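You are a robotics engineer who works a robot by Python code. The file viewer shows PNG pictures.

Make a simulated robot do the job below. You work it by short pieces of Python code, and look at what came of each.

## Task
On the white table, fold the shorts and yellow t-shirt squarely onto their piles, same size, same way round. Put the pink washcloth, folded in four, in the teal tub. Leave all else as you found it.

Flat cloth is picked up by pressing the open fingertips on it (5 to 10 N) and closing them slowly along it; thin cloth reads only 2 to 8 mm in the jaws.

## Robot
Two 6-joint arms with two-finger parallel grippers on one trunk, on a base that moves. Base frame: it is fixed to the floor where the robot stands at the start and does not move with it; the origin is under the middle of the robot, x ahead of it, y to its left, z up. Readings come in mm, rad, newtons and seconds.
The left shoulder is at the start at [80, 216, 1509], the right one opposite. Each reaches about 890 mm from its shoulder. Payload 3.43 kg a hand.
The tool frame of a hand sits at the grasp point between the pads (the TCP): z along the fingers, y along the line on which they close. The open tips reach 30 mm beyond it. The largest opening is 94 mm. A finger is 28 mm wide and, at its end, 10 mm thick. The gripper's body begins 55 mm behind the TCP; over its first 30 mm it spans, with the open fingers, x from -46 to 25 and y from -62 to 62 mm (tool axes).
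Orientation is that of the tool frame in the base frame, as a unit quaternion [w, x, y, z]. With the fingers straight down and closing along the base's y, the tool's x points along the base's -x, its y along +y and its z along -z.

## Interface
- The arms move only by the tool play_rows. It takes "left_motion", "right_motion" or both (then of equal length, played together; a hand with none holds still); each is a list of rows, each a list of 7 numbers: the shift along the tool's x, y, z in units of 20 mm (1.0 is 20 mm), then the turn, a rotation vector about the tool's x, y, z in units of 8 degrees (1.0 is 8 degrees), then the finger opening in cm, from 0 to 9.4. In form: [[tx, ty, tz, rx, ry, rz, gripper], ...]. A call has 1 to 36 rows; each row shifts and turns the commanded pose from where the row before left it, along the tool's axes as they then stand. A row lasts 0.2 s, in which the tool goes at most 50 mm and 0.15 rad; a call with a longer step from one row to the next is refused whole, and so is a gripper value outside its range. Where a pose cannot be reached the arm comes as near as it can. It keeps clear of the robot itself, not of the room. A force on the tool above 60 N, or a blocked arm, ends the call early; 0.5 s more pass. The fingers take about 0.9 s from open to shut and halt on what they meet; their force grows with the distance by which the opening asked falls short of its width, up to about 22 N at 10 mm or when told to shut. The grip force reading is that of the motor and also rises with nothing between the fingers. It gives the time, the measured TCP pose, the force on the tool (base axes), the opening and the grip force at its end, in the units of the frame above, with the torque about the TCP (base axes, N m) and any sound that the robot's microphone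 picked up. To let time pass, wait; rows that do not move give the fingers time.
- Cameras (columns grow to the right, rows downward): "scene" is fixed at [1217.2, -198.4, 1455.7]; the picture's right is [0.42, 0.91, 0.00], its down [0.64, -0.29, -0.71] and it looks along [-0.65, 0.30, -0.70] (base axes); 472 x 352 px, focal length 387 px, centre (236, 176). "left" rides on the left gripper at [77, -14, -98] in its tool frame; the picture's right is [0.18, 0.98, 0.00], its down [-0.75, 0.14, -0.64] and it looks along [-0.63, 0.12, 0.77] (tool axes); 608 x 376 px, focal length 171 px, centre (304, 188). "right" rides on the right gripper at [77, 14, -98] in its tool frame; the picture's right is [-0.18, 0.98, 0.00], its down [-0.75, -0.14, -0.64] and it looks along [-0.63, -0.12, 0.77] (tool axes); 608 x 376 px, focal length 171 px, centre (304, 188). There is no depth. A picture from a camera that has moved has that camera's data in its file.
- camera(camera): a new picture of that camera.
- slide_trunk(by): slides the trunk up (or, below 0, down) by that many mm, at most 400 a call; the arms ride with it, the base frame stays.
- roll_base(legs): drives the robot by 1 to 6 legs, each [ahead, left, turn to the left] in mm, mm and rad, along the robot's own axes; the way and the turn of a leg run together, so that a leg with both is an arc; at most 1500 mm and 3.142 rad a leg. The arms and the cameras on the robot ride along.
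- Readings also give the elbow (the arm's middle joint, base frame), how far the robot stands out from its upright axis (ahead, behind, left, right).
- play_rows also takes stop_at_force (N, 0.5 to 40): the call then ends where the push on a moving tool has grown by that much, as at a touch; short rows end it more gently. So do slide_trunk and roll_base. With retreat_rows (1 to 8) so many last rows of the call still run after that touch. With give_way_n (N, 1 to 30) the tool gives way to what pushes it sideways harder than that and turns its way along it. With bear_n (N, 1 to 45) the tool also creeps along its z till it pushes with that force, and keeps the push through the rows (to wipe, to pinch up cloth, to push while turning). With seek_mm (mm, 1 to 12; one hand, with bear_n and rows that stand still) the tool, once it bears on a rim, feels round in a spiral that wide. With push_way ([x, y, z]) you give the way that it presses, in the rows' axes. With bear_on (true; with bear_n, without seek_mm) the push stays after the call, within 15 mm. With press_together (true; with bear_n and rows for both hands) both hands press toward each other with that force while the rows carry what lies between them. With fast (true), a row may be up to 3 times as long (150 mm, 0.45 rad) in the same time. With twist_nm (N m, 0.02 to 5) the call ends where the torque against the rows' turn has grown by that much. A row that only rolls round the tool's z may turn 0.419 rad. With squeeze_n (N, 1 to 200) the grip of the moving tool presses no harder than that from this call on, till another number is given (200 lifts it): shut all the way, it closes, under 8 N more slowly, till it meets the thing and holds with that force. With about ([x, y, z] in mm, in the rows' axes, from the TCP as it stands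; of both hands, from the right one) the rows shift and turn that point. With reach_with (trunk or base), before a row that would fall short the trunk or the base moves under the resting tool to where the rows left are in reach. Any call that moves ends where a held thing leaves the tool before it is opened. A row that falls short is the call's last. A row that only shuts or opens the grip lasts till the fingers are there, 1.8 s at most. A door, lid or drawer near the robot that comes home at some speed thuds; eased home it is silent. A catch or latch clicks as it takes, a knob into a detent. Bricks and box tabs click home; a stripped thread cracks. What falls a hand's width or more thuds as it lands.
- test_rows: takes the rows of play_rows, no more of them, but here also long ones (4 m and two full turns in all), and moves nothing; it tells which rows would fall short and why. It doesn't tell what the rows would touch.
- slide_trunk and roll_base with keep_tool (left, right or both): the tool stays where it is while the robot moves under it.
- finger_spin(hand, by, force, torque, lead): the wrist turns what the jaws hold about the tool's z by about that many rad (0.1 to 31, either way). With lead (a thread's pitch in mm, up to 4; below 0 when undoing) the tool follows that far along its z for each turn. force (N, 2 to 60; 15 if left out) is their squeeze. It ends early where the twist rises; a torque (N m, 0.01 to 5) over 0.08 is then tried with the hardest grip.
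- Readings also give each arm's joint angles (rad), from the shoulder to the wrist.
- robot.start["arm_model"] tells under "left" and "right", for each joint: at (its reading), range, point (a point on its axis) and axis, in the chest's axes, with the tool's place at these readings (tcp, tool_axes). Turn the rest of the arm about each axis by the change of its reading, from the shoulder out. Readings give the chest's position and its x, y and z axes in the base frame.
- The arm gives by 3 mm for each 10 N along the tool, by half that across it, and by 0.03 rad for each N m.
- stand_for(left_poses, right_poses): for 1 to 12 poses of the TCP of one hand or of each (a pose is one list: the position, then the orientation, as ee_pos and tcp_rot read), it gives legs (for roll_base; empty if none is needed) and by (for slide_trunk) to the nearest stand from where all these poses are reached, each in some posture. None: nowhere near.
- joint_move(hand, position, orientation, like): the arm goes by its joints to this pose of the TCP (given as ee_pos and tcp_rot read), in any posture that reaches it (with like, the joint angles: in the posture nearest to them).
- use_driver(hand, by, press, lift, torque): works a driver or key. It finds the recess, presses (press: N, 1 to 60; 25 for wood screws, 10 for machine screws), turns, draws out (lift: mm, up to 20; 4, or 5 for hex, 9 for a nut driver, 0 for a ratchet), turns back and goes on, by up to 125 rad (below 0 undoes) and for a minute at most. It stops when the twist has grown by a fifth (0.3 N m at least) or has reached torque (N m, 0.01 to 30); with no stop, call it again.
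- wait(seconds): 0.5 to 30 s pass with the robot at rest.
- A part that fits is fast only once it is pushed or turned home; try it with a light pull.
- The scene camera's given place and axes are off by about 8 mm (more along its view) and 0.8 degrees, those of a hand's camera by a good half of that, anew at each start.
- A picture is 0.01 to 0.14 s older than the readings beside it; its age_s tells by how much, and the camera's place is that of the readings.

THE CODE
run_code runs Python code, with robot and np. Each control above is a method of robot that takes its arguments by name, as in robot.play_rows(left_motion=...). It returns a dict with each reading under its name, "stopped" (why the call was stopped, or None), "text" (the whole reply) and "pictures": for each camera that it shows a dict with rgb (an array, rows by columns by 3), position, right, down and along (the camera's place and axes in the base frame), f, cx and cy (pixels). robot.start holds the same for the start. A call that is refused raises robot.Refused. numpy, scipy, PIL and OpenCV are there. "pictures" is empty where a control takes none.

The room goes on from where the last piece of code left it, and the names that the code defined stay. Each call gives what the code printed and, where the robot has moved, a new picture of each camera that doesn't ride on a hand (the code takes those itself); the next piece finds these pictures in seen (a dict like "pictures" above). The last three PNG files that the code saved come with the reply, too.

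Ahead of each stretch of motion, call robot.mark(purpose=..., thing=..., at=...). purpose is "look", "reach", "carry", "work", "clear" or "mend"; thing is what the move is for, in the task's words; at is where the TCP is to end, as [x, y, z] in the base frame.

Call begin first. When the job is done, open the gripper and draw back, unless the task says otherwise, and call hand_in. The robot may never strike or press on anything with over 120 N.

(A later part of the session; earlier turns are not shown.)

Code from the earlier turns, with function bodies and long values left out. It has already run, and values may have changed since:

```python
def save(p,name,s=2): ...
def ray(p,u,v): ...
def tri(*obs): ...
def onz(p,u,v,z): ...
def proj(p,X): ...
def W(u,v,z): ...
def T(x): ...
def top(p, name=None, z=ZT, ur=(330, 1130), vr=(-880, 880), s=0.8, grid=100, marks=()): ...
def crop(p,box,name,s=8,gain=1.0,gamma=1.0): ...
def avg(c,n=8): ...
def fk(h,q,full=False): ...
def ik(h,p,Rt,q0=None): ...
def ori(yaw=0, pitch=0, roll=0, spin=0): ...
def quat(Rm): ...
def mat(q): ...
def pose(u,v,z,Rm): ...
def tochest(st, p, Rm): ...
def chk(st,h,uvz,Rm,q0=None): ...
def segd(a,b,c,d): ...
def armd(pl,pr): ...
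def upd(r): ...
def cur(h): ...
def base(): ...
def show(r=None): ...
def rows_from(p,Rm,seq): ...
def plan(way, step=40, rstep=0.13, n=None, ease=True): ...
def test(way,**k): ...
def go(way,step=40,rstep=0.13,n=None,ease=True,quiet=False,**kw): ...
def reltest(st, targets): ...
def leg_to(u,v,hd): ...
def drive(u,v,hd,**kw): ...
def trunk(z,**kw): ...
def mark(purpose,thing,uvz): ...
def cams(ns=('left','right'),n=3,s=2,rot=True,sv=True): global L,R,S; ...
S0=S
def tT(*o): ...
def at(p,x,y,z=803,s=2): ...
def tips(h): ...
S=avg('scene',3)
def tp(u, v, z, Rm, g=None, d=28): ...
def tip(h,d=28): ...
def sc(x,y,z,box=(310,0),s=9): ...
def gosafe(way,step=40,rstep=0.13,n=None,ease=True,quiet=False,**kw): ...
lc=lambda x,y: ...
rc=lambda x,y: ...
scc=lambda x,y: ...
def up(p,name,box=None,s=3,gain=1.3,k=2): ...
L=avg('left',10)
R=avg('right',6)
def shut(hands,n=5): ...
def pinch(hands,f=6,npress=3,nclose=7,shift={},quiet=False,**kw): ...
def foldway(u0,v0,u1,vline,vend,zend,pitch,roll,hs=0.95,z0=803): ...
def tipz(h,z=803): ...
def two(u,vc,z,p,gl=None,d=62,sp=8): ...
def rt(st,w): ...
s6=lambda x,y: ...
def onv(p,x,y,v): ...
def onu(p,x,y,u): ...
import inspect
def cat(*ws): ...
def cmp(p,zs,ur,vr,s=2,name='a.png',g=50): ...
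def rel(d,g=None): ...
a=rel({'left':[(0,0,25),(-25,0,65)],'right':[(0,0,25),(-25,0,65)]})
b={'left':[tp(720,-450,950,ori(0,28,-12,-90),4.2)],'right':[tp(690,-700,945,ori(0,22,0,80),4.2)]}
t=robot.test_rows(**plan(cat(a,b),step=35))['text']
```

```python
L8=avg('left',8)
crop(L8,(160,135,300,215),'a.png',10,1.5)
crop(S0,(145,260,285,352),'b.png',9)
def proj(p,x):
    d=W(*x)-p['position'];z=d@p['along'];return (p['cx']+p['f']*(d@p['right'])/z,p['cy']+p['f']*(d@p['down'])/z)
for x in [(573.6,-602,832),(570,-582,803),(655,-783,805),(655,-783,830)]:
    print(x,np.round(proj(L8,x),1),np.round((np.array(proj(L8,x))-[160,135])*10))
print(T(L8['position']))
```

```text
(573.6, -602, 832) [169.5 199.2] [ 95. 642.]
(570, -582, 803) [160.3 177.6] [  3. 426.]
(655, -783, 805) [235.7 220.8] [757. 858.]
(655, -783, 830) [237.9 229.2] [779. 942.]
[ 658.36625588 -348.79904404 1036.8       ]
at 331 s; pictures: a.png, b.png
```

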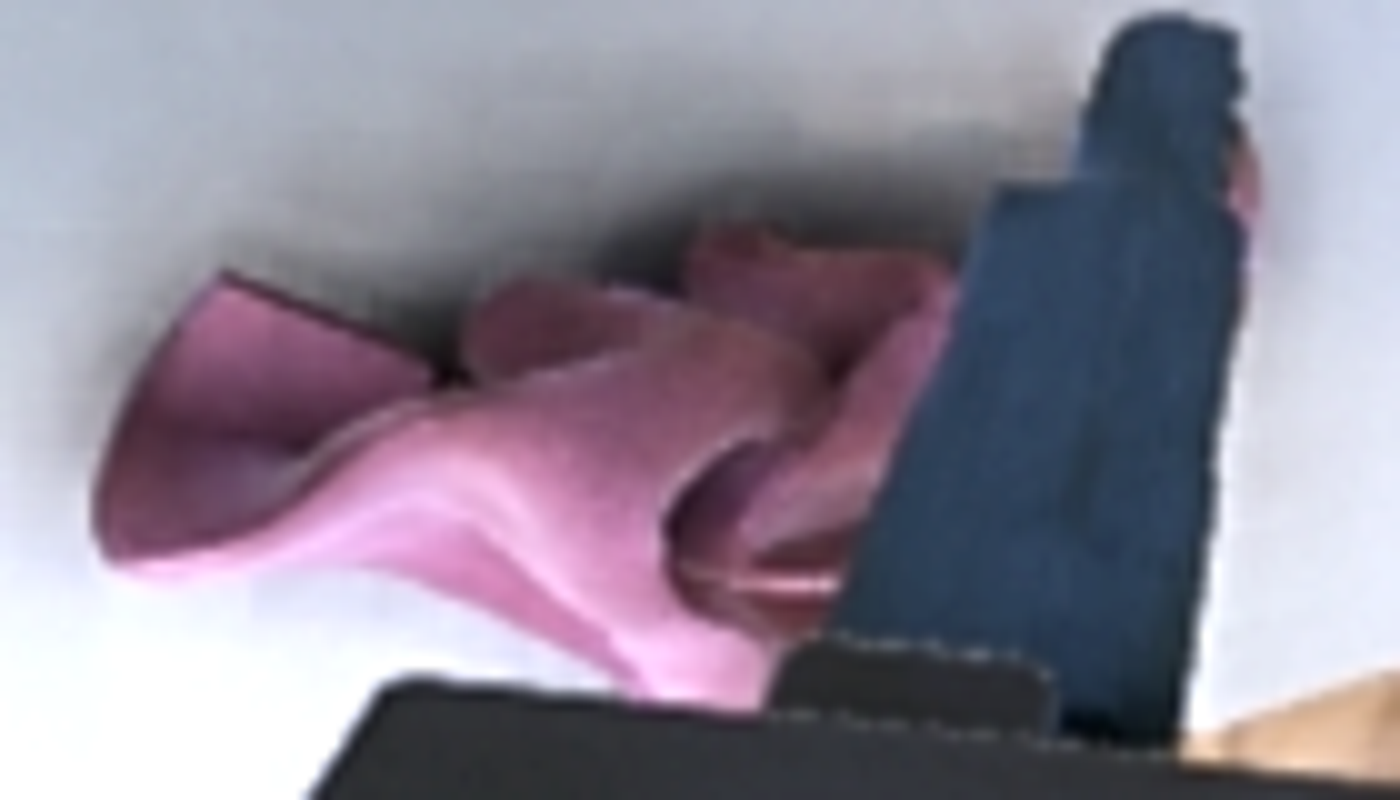

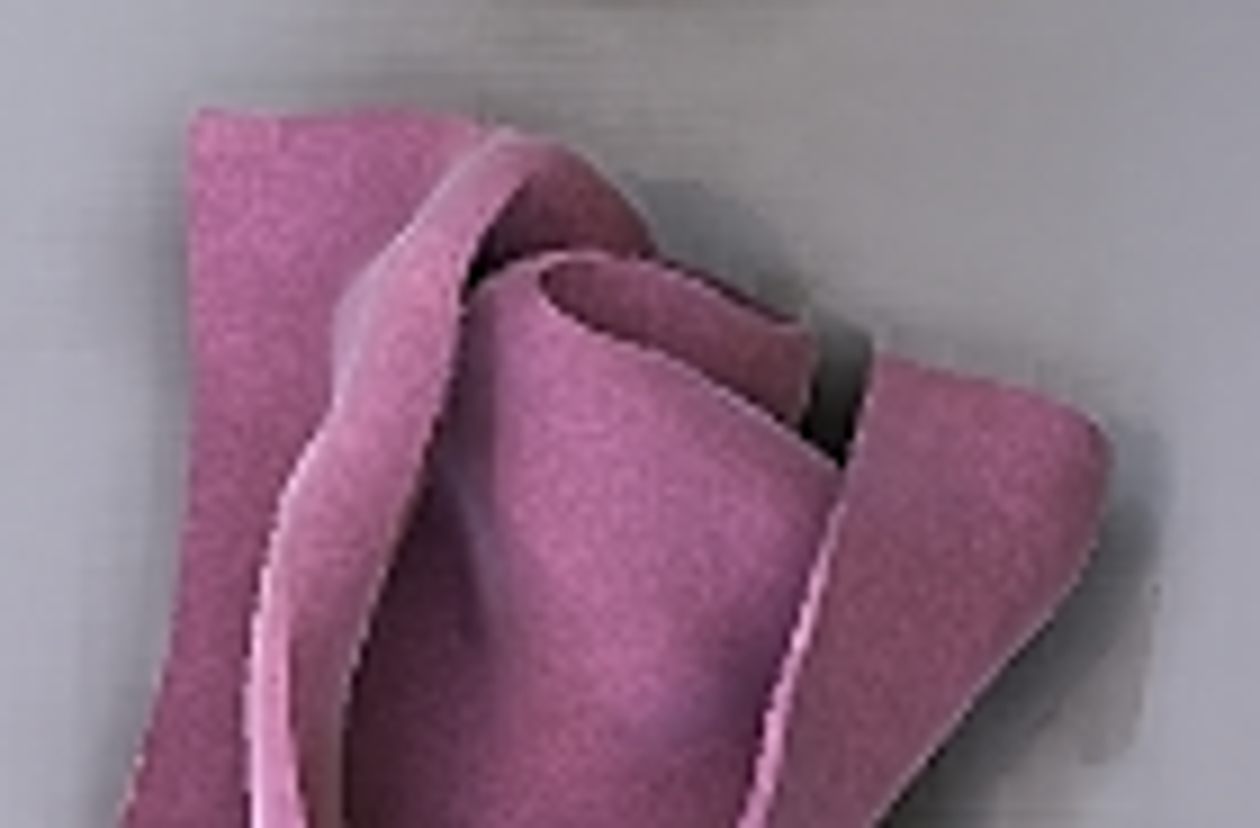

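```python
RB=ori(0,55,-8,-90); RC=ori(0,5,0,22)
pre={'left':[tp(672,-572,895,RB,3.4)],'right':[tp(668,-765,885,RC,4.2)]}
print(robot.test_rows(**plan(pre))['text'][:600])
g={'left':[tp(735,-585,830,RB,3.4)],'right':[tp(668,-765,802,RC,4.2)]}
print(robot.test_rows(**plan(cat(pre,g)))['text'][:600])
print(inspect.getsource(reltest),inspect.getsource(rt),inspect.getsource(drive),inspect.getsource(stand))
```

```text
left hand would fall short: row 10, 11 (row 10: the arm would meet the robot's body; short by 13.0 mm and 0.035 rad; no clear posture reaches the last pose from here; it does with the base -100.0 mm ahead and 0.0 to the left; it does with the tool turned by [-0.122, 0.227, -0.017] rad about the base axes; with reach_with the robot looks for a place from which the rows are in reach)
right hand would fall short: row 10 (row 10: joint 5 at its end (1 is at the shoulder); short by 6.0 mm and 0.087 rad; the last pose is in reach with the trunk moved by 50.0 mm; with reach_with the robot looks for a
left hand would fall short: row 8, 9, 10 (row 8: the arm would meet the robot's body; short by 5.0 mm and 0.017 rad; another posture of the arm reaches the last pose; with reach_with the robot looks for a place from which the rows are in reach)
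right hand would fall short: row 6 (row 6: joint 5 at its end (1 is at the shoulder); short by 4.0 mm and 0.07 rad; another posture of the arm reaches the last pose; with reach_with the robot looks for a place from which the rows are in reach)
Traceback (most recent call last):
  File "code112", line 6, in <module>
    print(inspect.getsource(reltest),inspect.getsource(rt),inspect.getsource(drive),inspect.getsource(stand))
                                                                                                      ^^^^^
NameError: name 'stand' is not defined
at 331 s; pictures: scene
```

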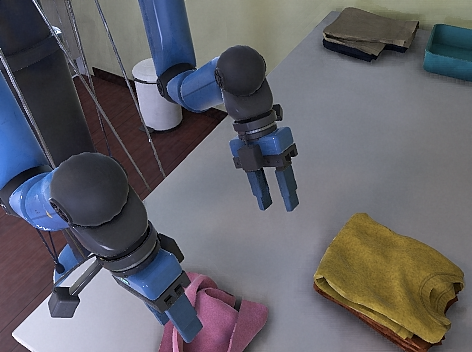

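```python
lift={'left':[tp(720,-545,1000,ori(0,50,-5,-90)),tp(700,-520,1130,ori(0,55,0,-90))],'right':[tp(690,-765,1000,ori(0,40,0,60)),tp(700,-770,1130,ori(0,55,0,90))]}
for st in [(110,-417,0,1400),(130,-417,-15,1400),(150,-417,-20,1420),(130,-560,0,1400),(130,-560,0,1450),(130,-417,-15,1460)]:
    print(st,'|',rt(st,cat(pre,g))[:150],'|',rt(st,cat(pre,g,lift))[:150])
```

```text
(110, -417, 0, 1400) | every row is in reach | every row is in reach
(130, -417, -15, 1400) | every row is in reach | every row is in reach
(150, -417, -20, 1420) | every row is in reach | every row is in reach
(130, -560, 0, 1400) | every row is in reach | every row is in reach
(130, -560, 0, 1450) | every row is in reach | every row is in reach
(130, -417, -15, 1460) | every row is in reach | every row is in reach
at 331 s; pictures: scene
```

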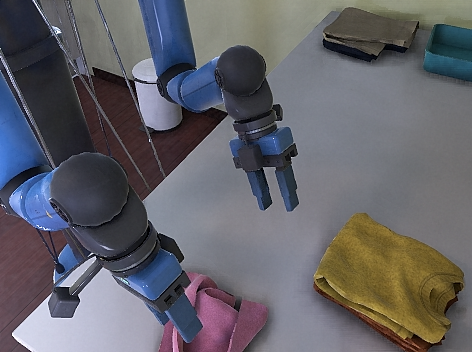

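```python
mark('reach','pink washcloth',(665,-765,912))
drive(110,-417,0)
trunk(1410)
gosafe(pre,step=35)
Lp,Rp=L,R
cams(['left','right','scene'],n=5)
```

```text
left [ 601.7 -443.9  974.1] zdir [ 0.46 -0.21 -0.87] ydir [0.88 0.   0.47] F [1.7 1.3 0.3] w 42.8 gf 0.0 q [-0.55  0.19  0.    2.04 -0.06 -1.7  -1.09]
right [ 575.2 -700.5  971.3] zdir [ 0.38  0.   -0.93] ydir [-0.91  0.17 -0.37] F [ 0.3  0.5 -1. ] w 43.2 gf 0.0 q [ 0.21  0.06  0.    2.24  0.08 -1.92 -1.57]
base [ 1.0490e+02 -4.1710e+02 -2.0000e-01  1.3363e+03] t 332.8
left [ 602.8 -443.5 1047.3] zdir [ 0.46 -0.21 -0.87] ydir [0.88 0.   0.47] F [ 0.3 -0.4 -0.3] w 42.8 gf 0.1 q [-0.55  0.19  0.    2.04 -0.06 -1.7  -1.09]
right [ 576.5 -700.3 1044.4] zdir [ 0.38  0.   -0.93] ydir [-0.91  0.17 -0.37] F [0.1 0.2 0.2] w 43.2 gf 0.2 q [ 0.21  0.06  0.    2.24  0.08 -1.92 -1.57]
base [ 1.0590e+02 -4.1710e+02 -2.0000e-01  1.4098e+03] t 334.2
  > left joints allow a turn about the tool's z of: [2.443, -3.491]
  > right joints allow a turn about the tool's z of: [3.665, -2.269]
left [ 649.1 -568.9  911.2] zdir [ 0.81 -0.14 -0.57] ydir [ 0.57 -0.    0.82] F [ 0.9  2.3 -1.7] w 33.6 gf 0.0 q [-0.85  0.27  0.    1.28 -0.75 -0.86 -0.5 ]
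right [ 665.1 -765.2  913.2] zdir [ 0.08 -0.   -1.  ] ydir [-0.37  0.93 -0.03] F [-0.2  0.1 -0.2] w 43.2 gf 0.1 q [ 0.28  0.36  0.    1.43  0.02 -1.71 -0.66]
base [ 1.0600e+02 -4.1720e+02 -2.0000e-01  1.4098e+03] t 337.3
at 337 s; pictures: scene, left.png, right.png, scene.png
```

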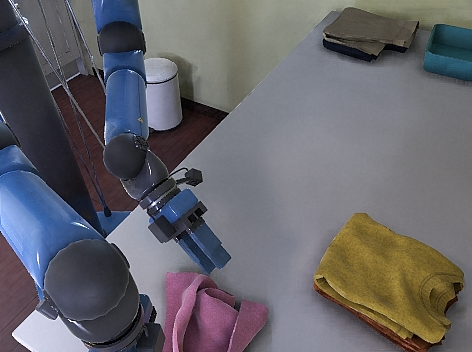

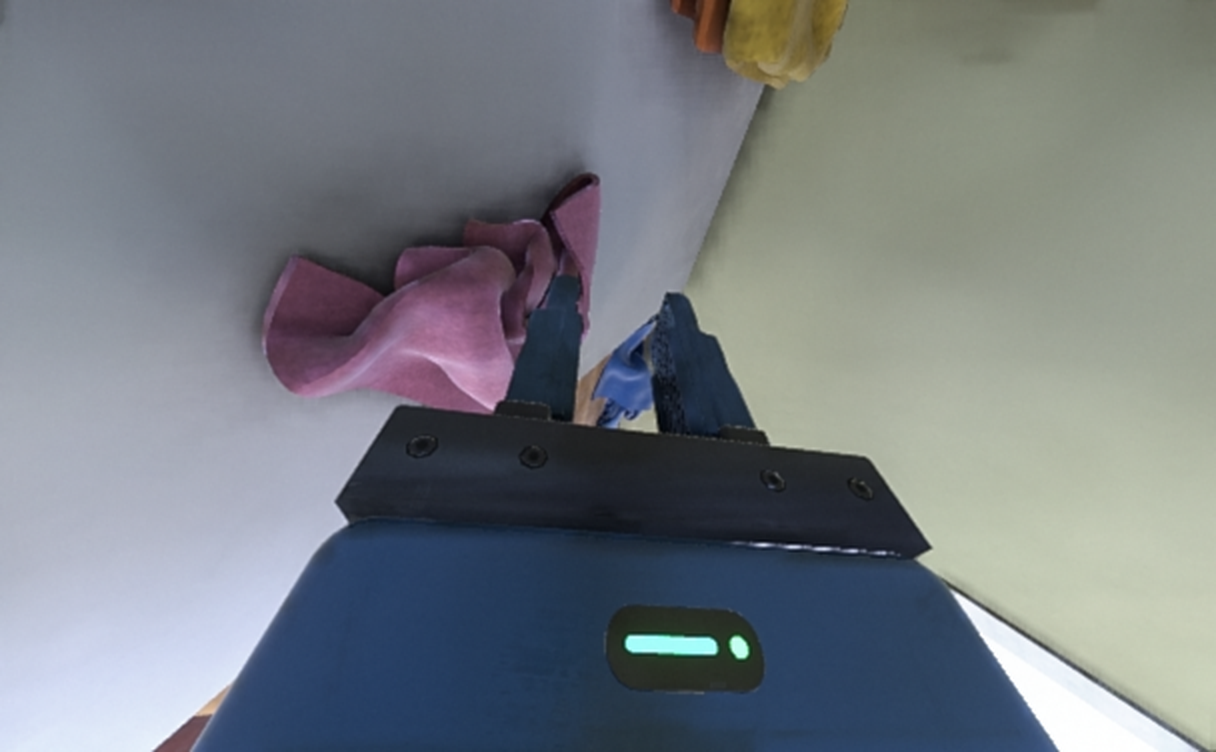

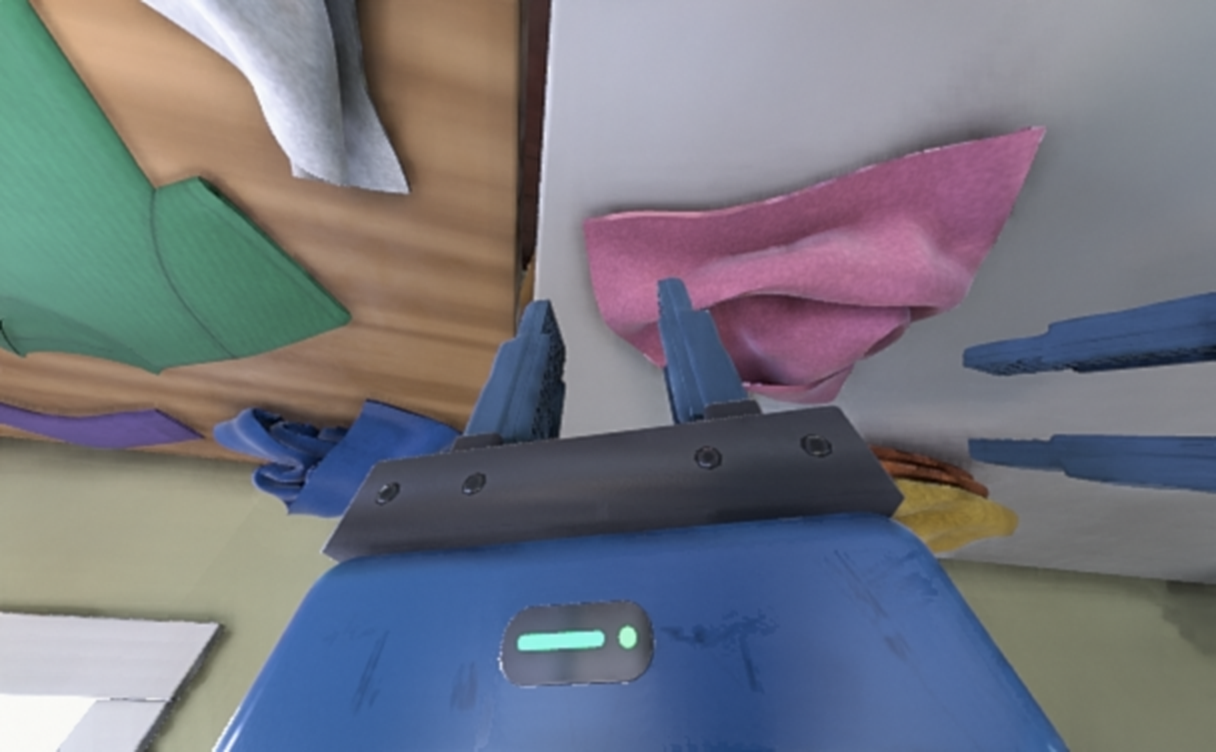

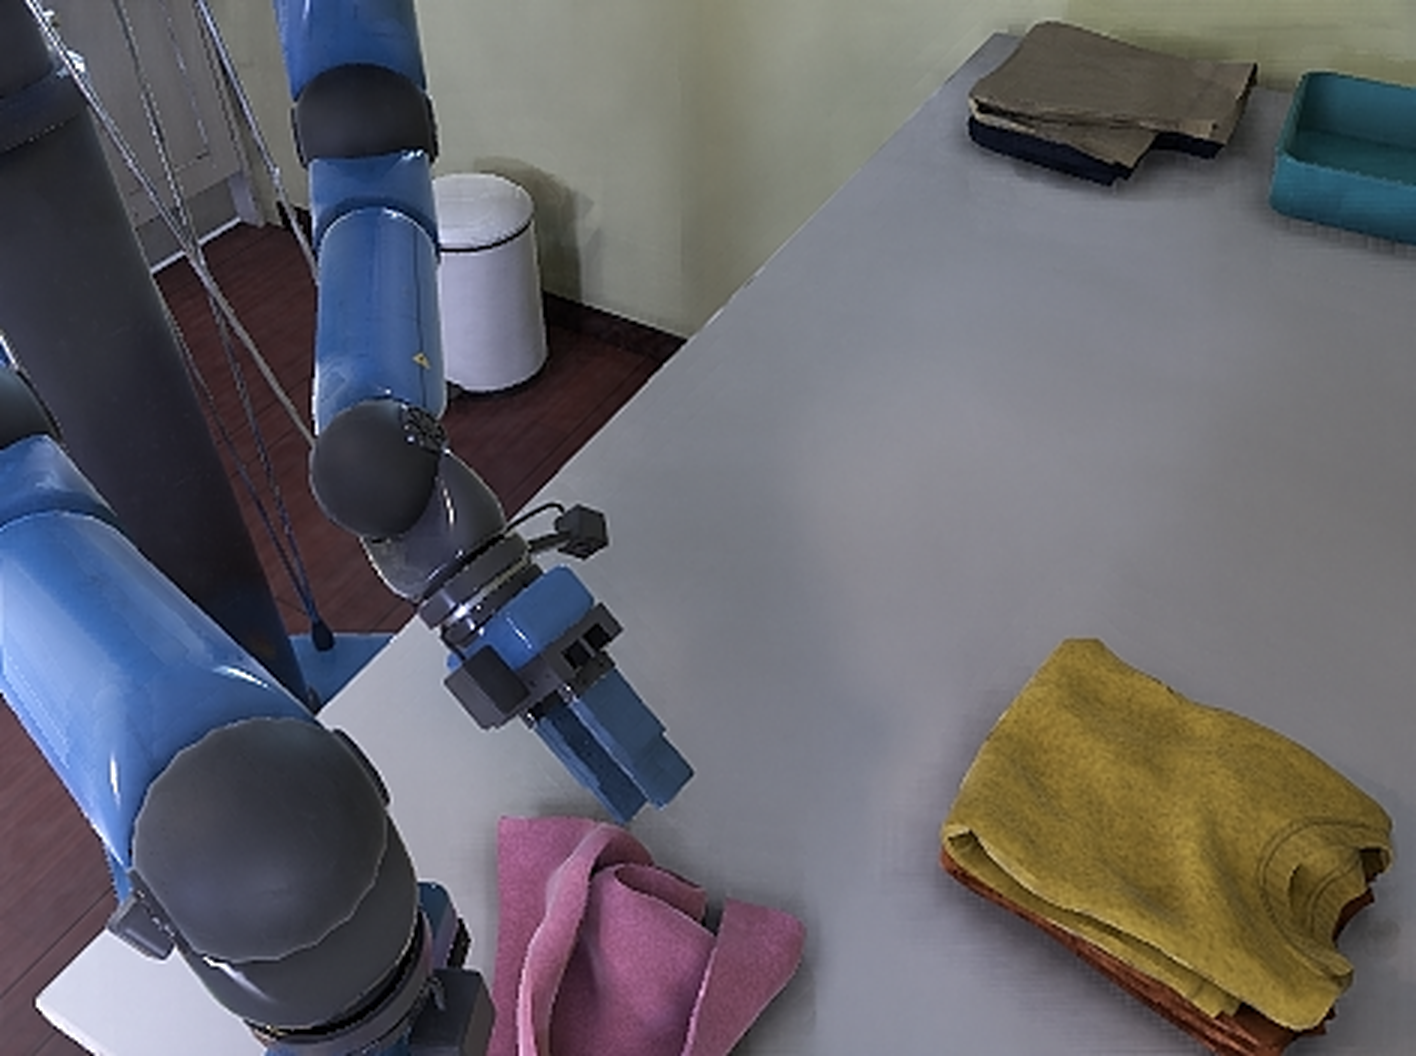

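```python
L8=avg('left',8);R8=avg('right',8)
crop(L8,(120,75,320,215),'a.png',7,1.6)
crop(R8,(280,50,540,215),'b.png',5.5,1.1)
print('C',tT((R8,585/2,220/2),(Rp,710/2,13/2)))
print('A loop',tT((R8,1043/2,128/2),(Rp,880/2,330/2),(S0,499/3,817/3)))
print("A'",tT((L8,292/2,257/2),(Lp,366/2,324/2)))
print('B',tT((L8,549/2,213/2),(S0,242.2,298.9)))
print('D',tT((L8,468/2,219/2),(S0,145+810/9,260+322/9)),tT((L8,468/2,219/2),(Lp,160+70,135+23)))
```

```text
Traceback (most recent call last):
  File "code116", line 3, in <module>
    crop(R8,(280,50,540,215),'b.png',5.5,1.1)
    ~~~~^^^^^^^^^^^^^^^^^^^^^^^^^^^^^^^^^^^^^
  File "code5", line 7, in crop
    im=Image.fromarray((a*255).astype(np.uint8));im.resize((im.width*s,im.height*s),Image.BICUBIC).save(name)
                                                 ~~~~~~~~~^^^^^^^^^^^^^^^^^^^^^^^^^^^^^^^^^^^^^^^^
TypeError: 'float' object cannot be interpreted as an integer
at 337 s; pictures: a.png
```

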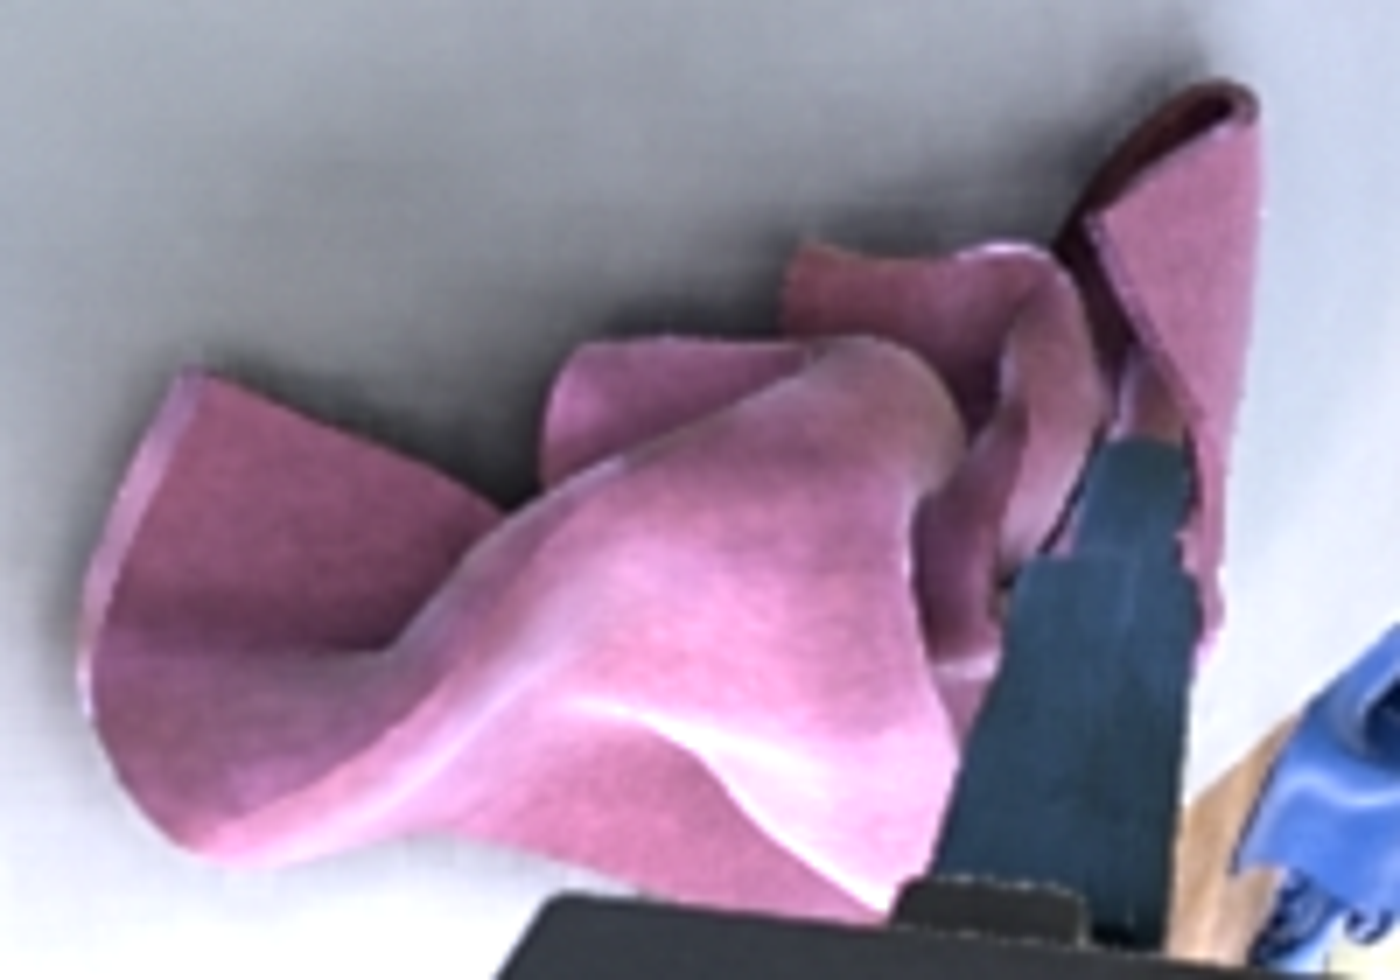

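```python
crop(R8,(280,50,540,215),'b.png',6,1.1)
print('C',tT((R8,585/2,220/2),(Rp,710/2,13/2)))
print('A loop',tT((R8,1043/2,128/2),(Rp,880/2,330/2),(S0,499/3,817/3)))
print("A'",tT((L8,120+190/7,75+368/7),(Lp,160+22,135+27)))
print('B',tT((L8,120+1088/7,75+212/7),(S0,242.2,298.9)))
print('far fold',tT((L8,120+1240/7,75+90/7),(S0,145+1100/9,260+430/9)))
print('D',tT((L8,120+805/7,75+242/7),(S0,145+810/9,260+322/9)),tT((L8,120+805/7,75+242/7),(Lp,160+72,135+23)))
print('loop2',tT((L8,120+1040/7,75+250/7),(S0,145+560/9,260+262/9)))
print('ridge',tT((L8,120+850/7,75+338/7),(S0,145+510/9,260+130/9)))
```

```text
C (array([ 657.8, -782.7,  795.3]), [1.1, 1.1])
A loop (array([ 571.4, -599.4,  827. ]), [1.2, 2.0, 1.0])
A' (array([ 604.6, -562.8,  797.2]), [0.3, 0.3])
B (array([ 717.2, -567.6,  816.3]), [3.8, 3.8])
far fold (array([ 761.9, -557.9,  810.9]), [3.4, 3.4])
D (array([ 689.7, -566.3,  792.9]), [7.2, 7.2]) (array([ 676. , -564.5,  804.2]), [0.4, 0.4])
loop2 (array([ 671.5, -573.2,  834.8]), [24.9, 24.9])
ridge (array([ 644. , -565.5,  838.9]), [14.6, 14.6])
at 337 s; pictures: b.png
```

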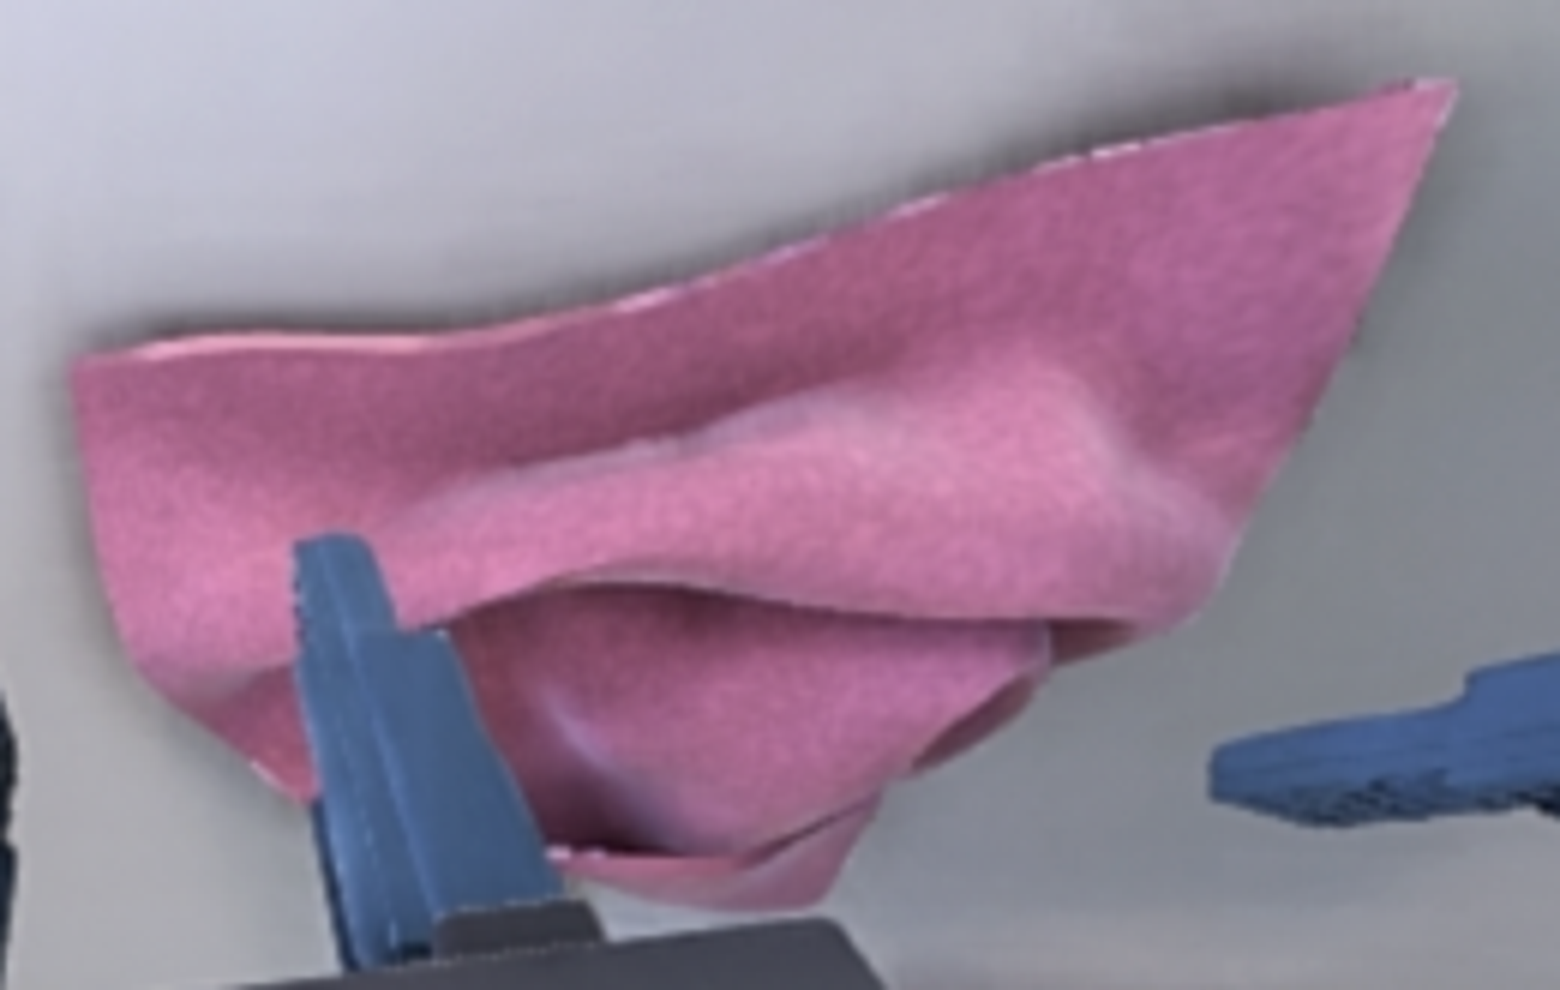

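```python
RB=ori(0,50,-6,-90); RC=ori(0,2,0,22)
mark('reach','pink washcloth',(725,-578,843))
gosafe({'left':[tp(716,-577,842,RB,3.0)],'right':[tp(669,-767,815,RC,4.2)]},step=18)
cams(['left','right'],n=5,sv=False)
crop(L,(200,70,400,215),'a.png',6,1.7)
crop(R,(220,60,440,215),'b.png',6,1.1)
print(tips('left'),tips('right'))
```

```text
> left joints allow a turn about the tool's z of: [2.618, -3.316]
  > right joints allow a turn about the tool's z of: [3.665, -2.269]
left [ 695.1 -573.6  860.3] zdir [ 0.76 -0.1  -0.64] ydir [0.64 0.   0.77] F [-1.3 -0.1 -0.5] w 30.8 gf 0.0 q [-0.78  0.47  0.    0.85 -0.78 -0.73 -0.39]
right [ 668.5 -766.8  843. ] zdir [ 0.04 -0.   -1.  ] ydir [-0.37  0.93 -0.02] F [0.9 0.1 0.4] w 43.2 gf 0.1 q [ 0.27  0.4   0.    1.15  0.01 -1.51 -0.66]
base [ 1.0600e+02 -4.1730e+02 -2.0000e-01  1.4098e+03] t 338.9
[array([ 706.97316793, -590.58393337,  830.25808208]), array([ 726.80205014, -590.45505788,  853.82583168]), array([ 709.04770803, -562.72545593,  828.36031555]), array([ 728.87659023, -562.59658043,  851.92806516])] [array([ 690.78707519, -781.65905713,  813.90662923]), array([ 674.61494782, -741.60747732,  813.1494961 ]), array([ 664.84718087, -792.15218811,  812.89861904]), array([ 648.67505349, -752.1006083 ,  812.14148591])]
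at 339 s; pictures: scene, a.png, b.png
```

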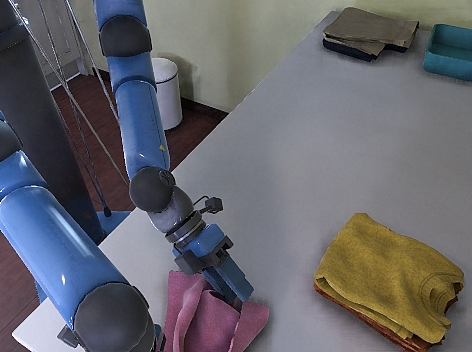

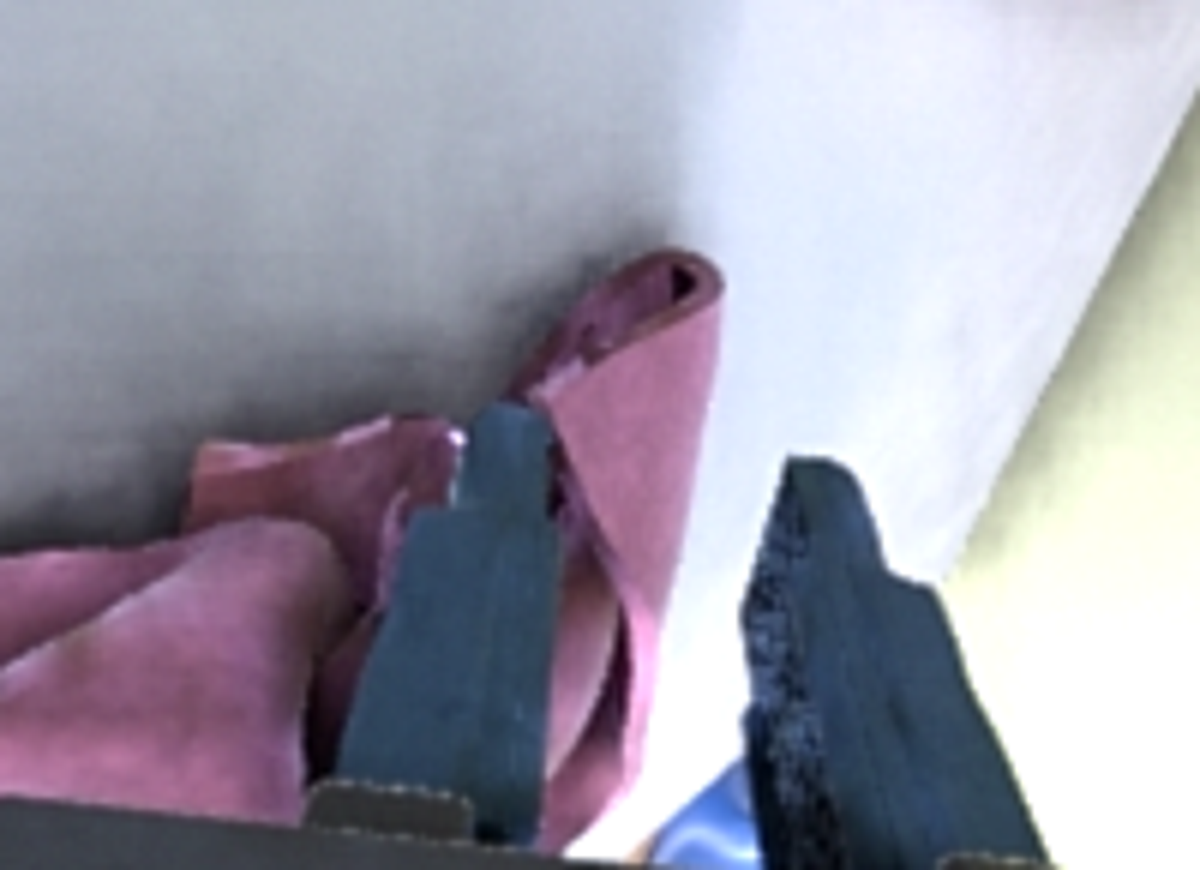

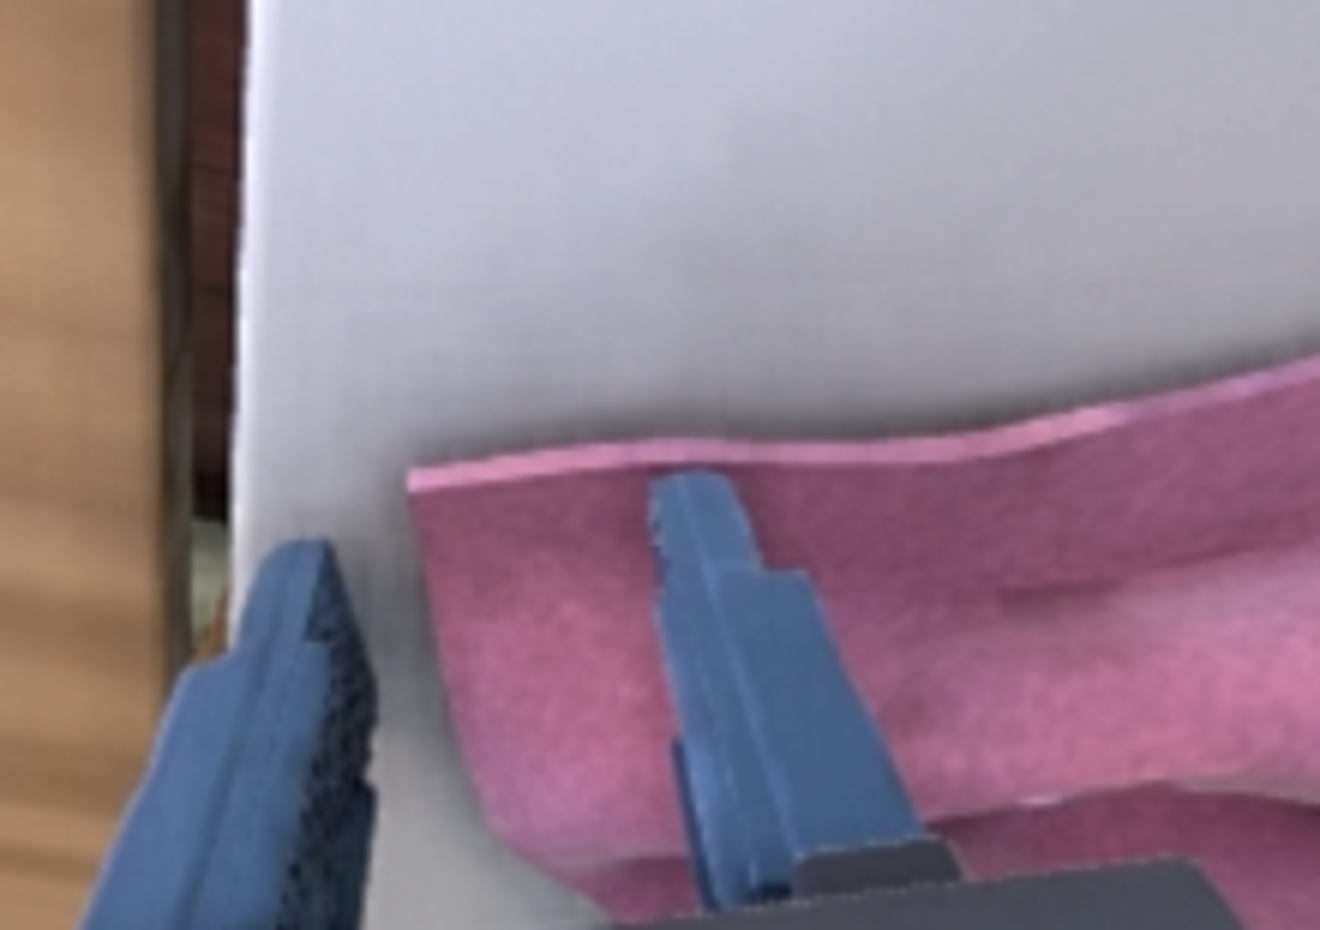

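```python
print('B',tT((L8,120+1088/7,75+212/7),(L,200+532/6,70+392/6)),tT((L,200+532/6,70+392/6),(S0,242.2,298.9)))
print('B top',tT((L8,120+1100/7,75+215/7),(L,200+548/6,70+402/6)))
print('fold',tT((L8,120+1228/7,75+80/7),(L,200+680/6,70+248/6)))
print('D',tT((L8,120+805/7,75+242/7),(L,200+205/6,70+440/6)))
print('C',tT((R8,585/2,220/2),(R,220+408/6,60+480/6)))
```

```text
B (array([ 732.7, -572. ,  806.1]), [0.5, 0.5]) (array([ 718. , -566.7,  815.8]), [4.8, 4.8])
B top (array([ 727.1, -568.1,  814. ]), [0.7, 0.7])
fold (array([ 782.2, -562. ,  795.4]), [0.2, 0.2])
D (array([ 680. , -567.5,  798.2]), [0.0, 0.0])
C (array([ 652.6, -782. ,  808.3]), [0.5, 0.5])
at 339 s; pictures: none, as the robot has not moved
```

```python
def lowtip(u,v,z,Rm,g,sg=1):
    # waypoint by the inner tip of the lower finger
    c=T(W(u,v,z)+sg*Rm[:,1]*g*5)
    return tp(*c,Rm,g)
rr=tp(668,-767,803,RC,4.2)
gosafe({'left':[lowtip(720,-580,810,RB,3.0),lowtip(733,-581,808,RB,3.0),lowtip(746,-582,815,RB,3.0)],'right':[rr,rr,rr]},step=6)
cams(['left','right'],n=5,sv=False)
crop(L,(200,70,400,215),'a.png',6,1.7)
```

```text
> left joints allow a turn about the tool's z of: [3.142, -2.967]
  > right joints allow a turn about the tool's z of: [3.665, -2.269]
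left [ 732.8 -580.1  845.4] zdir [ 0.76 -0.11 -0.64] ydir [0.64 0.   0.77] F [-2.2  1.8  3.4] w 30.4 gf 0.0 q [-0.74  0.78  0.    0.23 -1.14 -0.49  0.02]
right [ 666.2 -766.7  833.4] zdir [ 0.03  0.   -1.  ] ydir [-0.37  0.93 -0.01] F [-1.9  1.1  3.5] w 43.2 gf 0.5 q [ 0.27  0.41  0.    1.1   0.01 -1.48 -0.66]
base [ 1.0480e+02 -4.1670e+02 -1.0000e-01  1.4102e+03] t 341.4
at 341 s; pictures: scene, a.png
```

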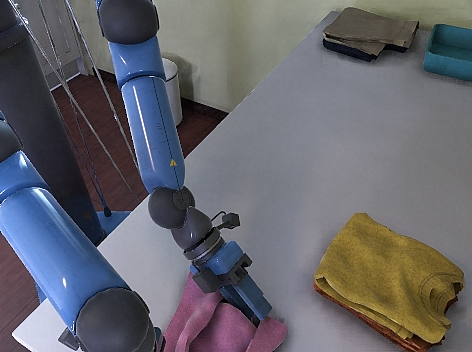

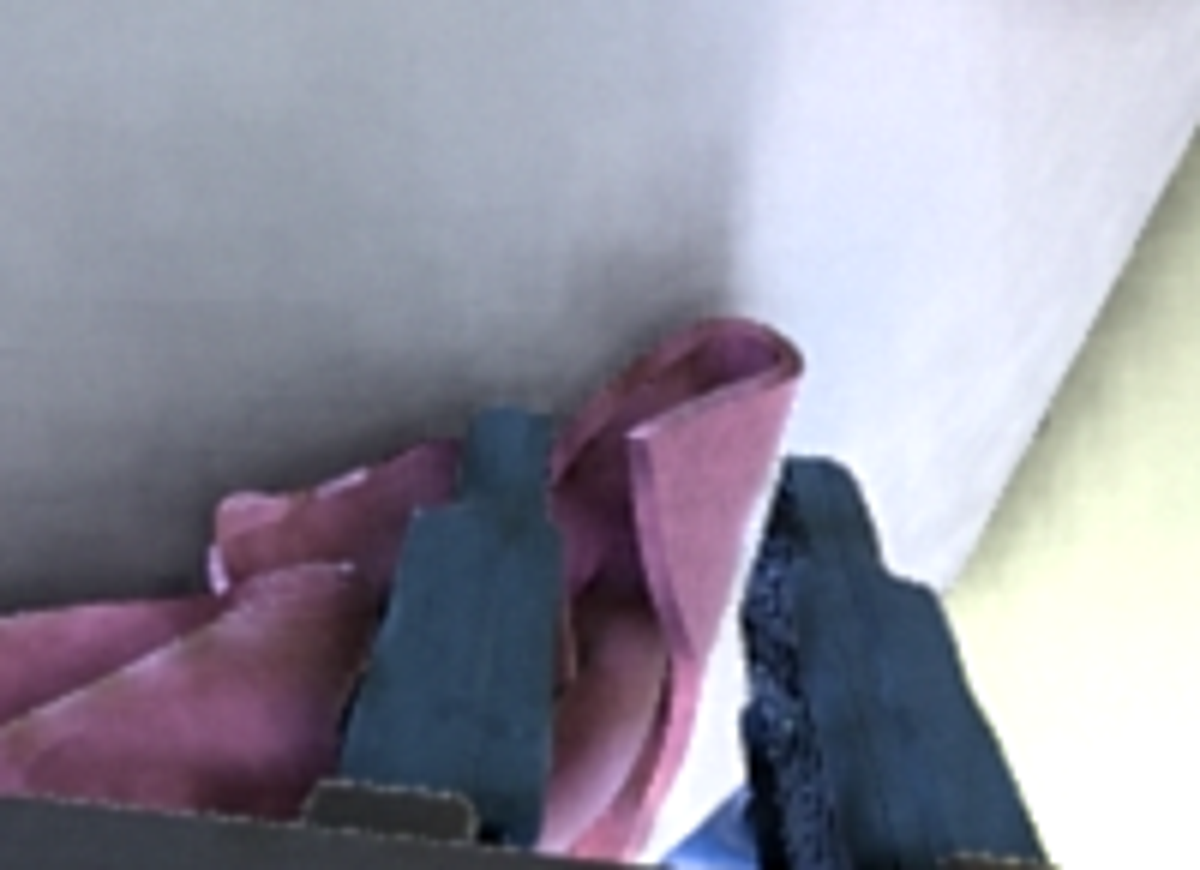

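```python
cams(['scene'],n=6,sv=False)
crop(S,(190,260,310,352),'b.png',10,1.1)
print(tips('left'))
def ray_tool(p,h,x,y,xs):
    # points of a pixel's ray, in the tool frame, where tool x = xs
    P0,Rm=cur(h);d=p['along']+p['right']*(x-p['cx'])/p['f']+p['down']*(y-p['cy'])/p['f']
    o=Rm.T@(p['position']-P0);d=Rm.T@d
    return [np.round(o+d*(a-o[0])/d[0],1) for a in xs]
print(ray_tool(L,'left',200+630/6,70+435/6,[25,20,14,5,0,-5]))
print(ray_tool(L,'left',200+690/6,70+660/6,[0,-14,-30,-50]))
```

```text
[array([ 744.65168932, -597.38645628,  815.64778374]), array([ 764.17338486, -597.34064633,  838.95145952]), array([ 747.06014044, -569.56730691,  813.57551652]), array([ 766.58183599, -569.52149696,  836.87919229])]
[array([25. , -3.9, 16.7]), array([20. , -2.9, 27.6]), array([14. , -1.8, 40.7]), array([ 5. ,  0. , 60.3]), array([-0. ,  1. , 71.2]), array([-5. ,  2. , 82.1])]
[array([0. , 8.7, 8.4]), array([-14. ,  12.9,  27.5]), array([-30. ,  17.6,  49.3]), array([-50. ,  23.6,  76.5])]
at 341 s; pictures: b.png
```

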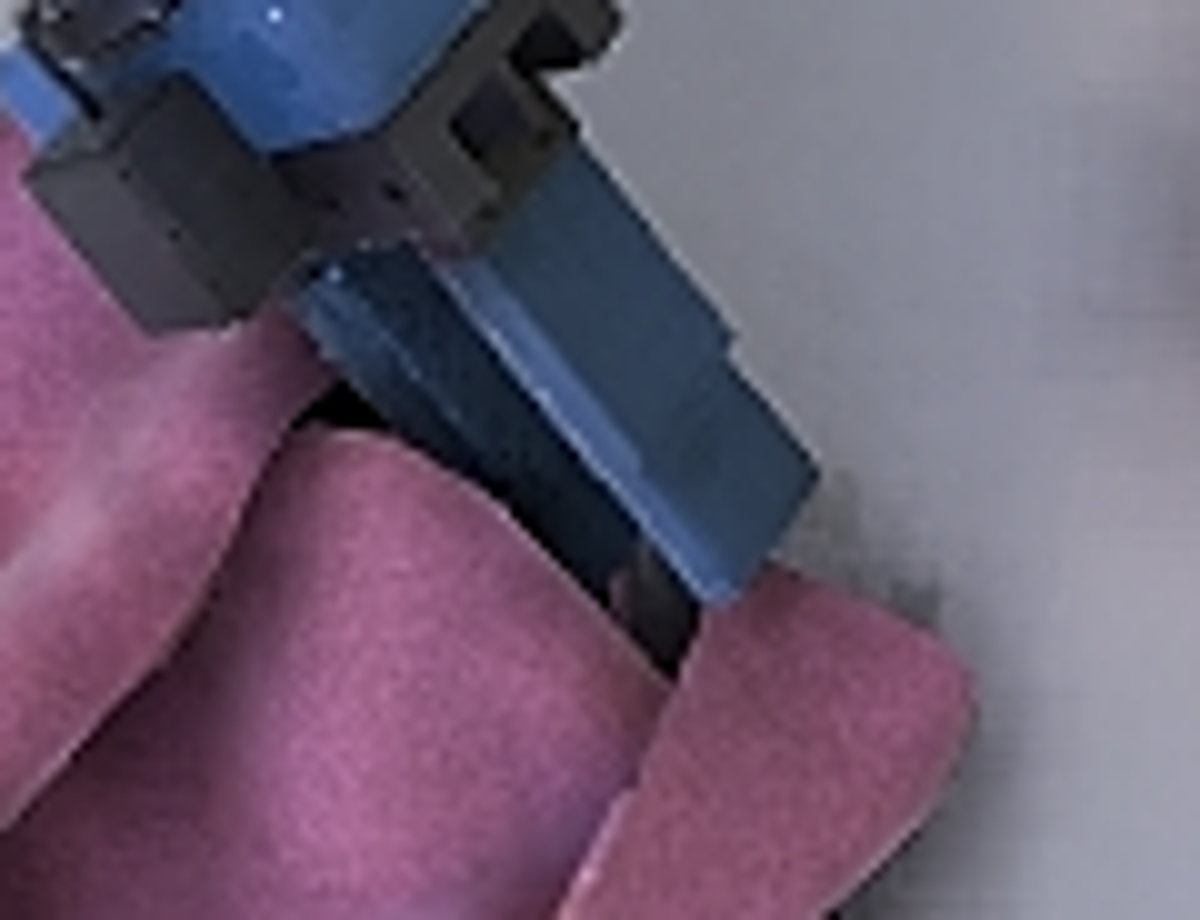

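```python
P0,Rm=cur('left');Bn=T(P0+Rm@np.array([14,-2,41.]));print('B',Bn)
RB2=ori(-42,57,0,-90)
zd=T(W(0,0,0)+RB2[:,2]);print(zd)
w={'left':[tp(750,-580,838,ori(-8,52,-5,-90),3.0),tp(Bn[0]-14,Bn[1]+9,836,RB2,3.0)]}
w2={'left':w['left']+[tp(Bn[0]+22,Bn[1]-22,826,RB2,3.0)]}
print(robot.test_rows(**plan(w2,step=15))['text'][:400])
```

```text
B [ 763.91568053 -570.7955117   816.67749678]
[ 0.62325369 -0.56118015 -0.54463904]
left hand would fall short: row 10, 11 (row 10: joint 6 at its end (1 is at the shoulder); short by 8.0 mm and 0.0 rad; the last pose is in reach with the trunk moved by -100.0 mm; with reach_with the robot looks for a place from which the rows are in reach)
at 341 s; pictures: scene
```

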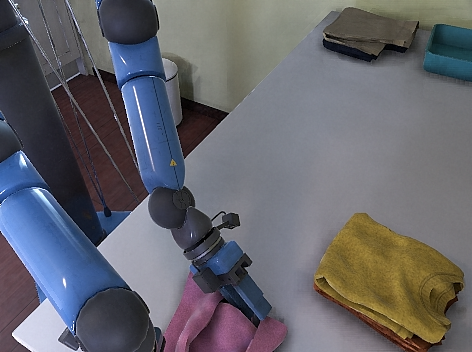

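```python
b=base()
for yaw in (-42,-32):
  for ch in (1410,1370,1340):
    Rq=ori(yaw,57,0,-90)
    ww={'left':[tp(750,-580,838,ori(-8,52,-5,-90),3.0),tp(Bn[0]-14,Bn[1]+9,836,Rq,3.0),tp(Bn[0]+22,Bn[1]-22,826,Rq,3.0)],'right':[rr]*3}
    print(yaw,ch,rt((b[0],b[1],b[2],ch),ww))
```

```text
-42 1410 left hand would fall short: row 3 (row 3: the arm is stretched; short by 17.0 mm and 0.0 rad; the last pose is in reach with the trunk moved by -100.0 mm; with 
-42 1370 every row is in reach
-42 1340 every row is in reach
-32 1410 left hand would fall short: row 3 (row 3: the arm is stretched; short by 12.0 mm and 0.0 rad; the last pose is in reach with the trunk moved by -100.0 mm; with 
-32 1370 every row is in reach
-32 1340 every row is in reach
at 341 s; pictures: scene
```

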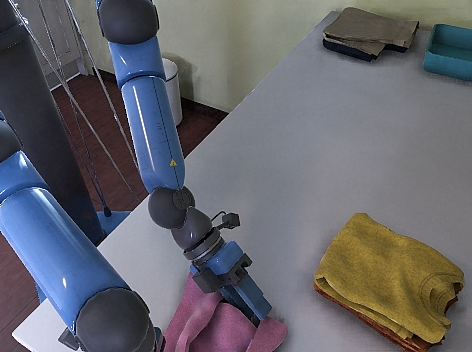

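```python
mark('mend','pink washcloth',(735,-548,850))
gosafe(w,step=15,quiet=True)
mark('reach','pink washcloth',(662,-753,832))
pinch(['right'],f=6,npress=2,shift={'right':15})
gosafe(rel({'right':[(0,0,6)]}),n=2,ease=False,quiet=True)
trunk(1360,keep_tool='both')
cams(['left','right','scene'],n=5,sv=False)
crop(L,(200,70,400,215),'a.png',6,1.7)
crop(S,(190,260,310,352),'b.png',10,1.1)
crop(R,(220,60,440,215),'c.png',5,1.1)
```

```text
> right joints allow a turn about the tool's z of: [3.491, -2.269]
left [ 732.9 -545.4  849.7] zdir [ 0.62 -0.56 -0.55] ydir [ 0.41 -0.36  0.84] F [1.5 1.5 0.8] w 30.4 gf 0.0 q [-0.5   0.44  0.    0.8   0.64 -0.32 -2.31]
right [ 662.3 -754.8  833. ] zdir [ 0.04  0.01 -1.  ] ydir [-0.37  0.93 -0.01] F [ 0.9 -0.9  5.7] w 8.0 gf 2.9 q [ 0.26  0.39  0.    1.14  0.02 -1.49 -0.64]
base [ 1.0510e+02 -4.1690e+02 -2.0000e-01  1.4105e+03] t 346.4
left [ 733.4 -545.7  849.5] zdir [ 0.62 -0.56 -0.55] ydir [ 0.41 -0.36  0.84] F [2.4 1.5 1.1] w 30.4 gf 0.0 q [-0.5   0.37  0.    1.08  0.4  -0.51 -2.05]
right [ 660.7 -753.4  836.6] zdir [ 0.03  0.01 -1.  ] ydir [-0.37  0.93 -0.  ] F [-0.6  0.3 -0.6] w 4.8 gf 20.7 q [ 0.25  0.37  0.    1.34  0.02 -1.68 -0.64]
base [ 1.0600e+02 -4.1720e+02 -2.0000e-01  1.3597e+03] t 348.8
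at 349 s; pictures: scene, a.png, b.png, c.png
```

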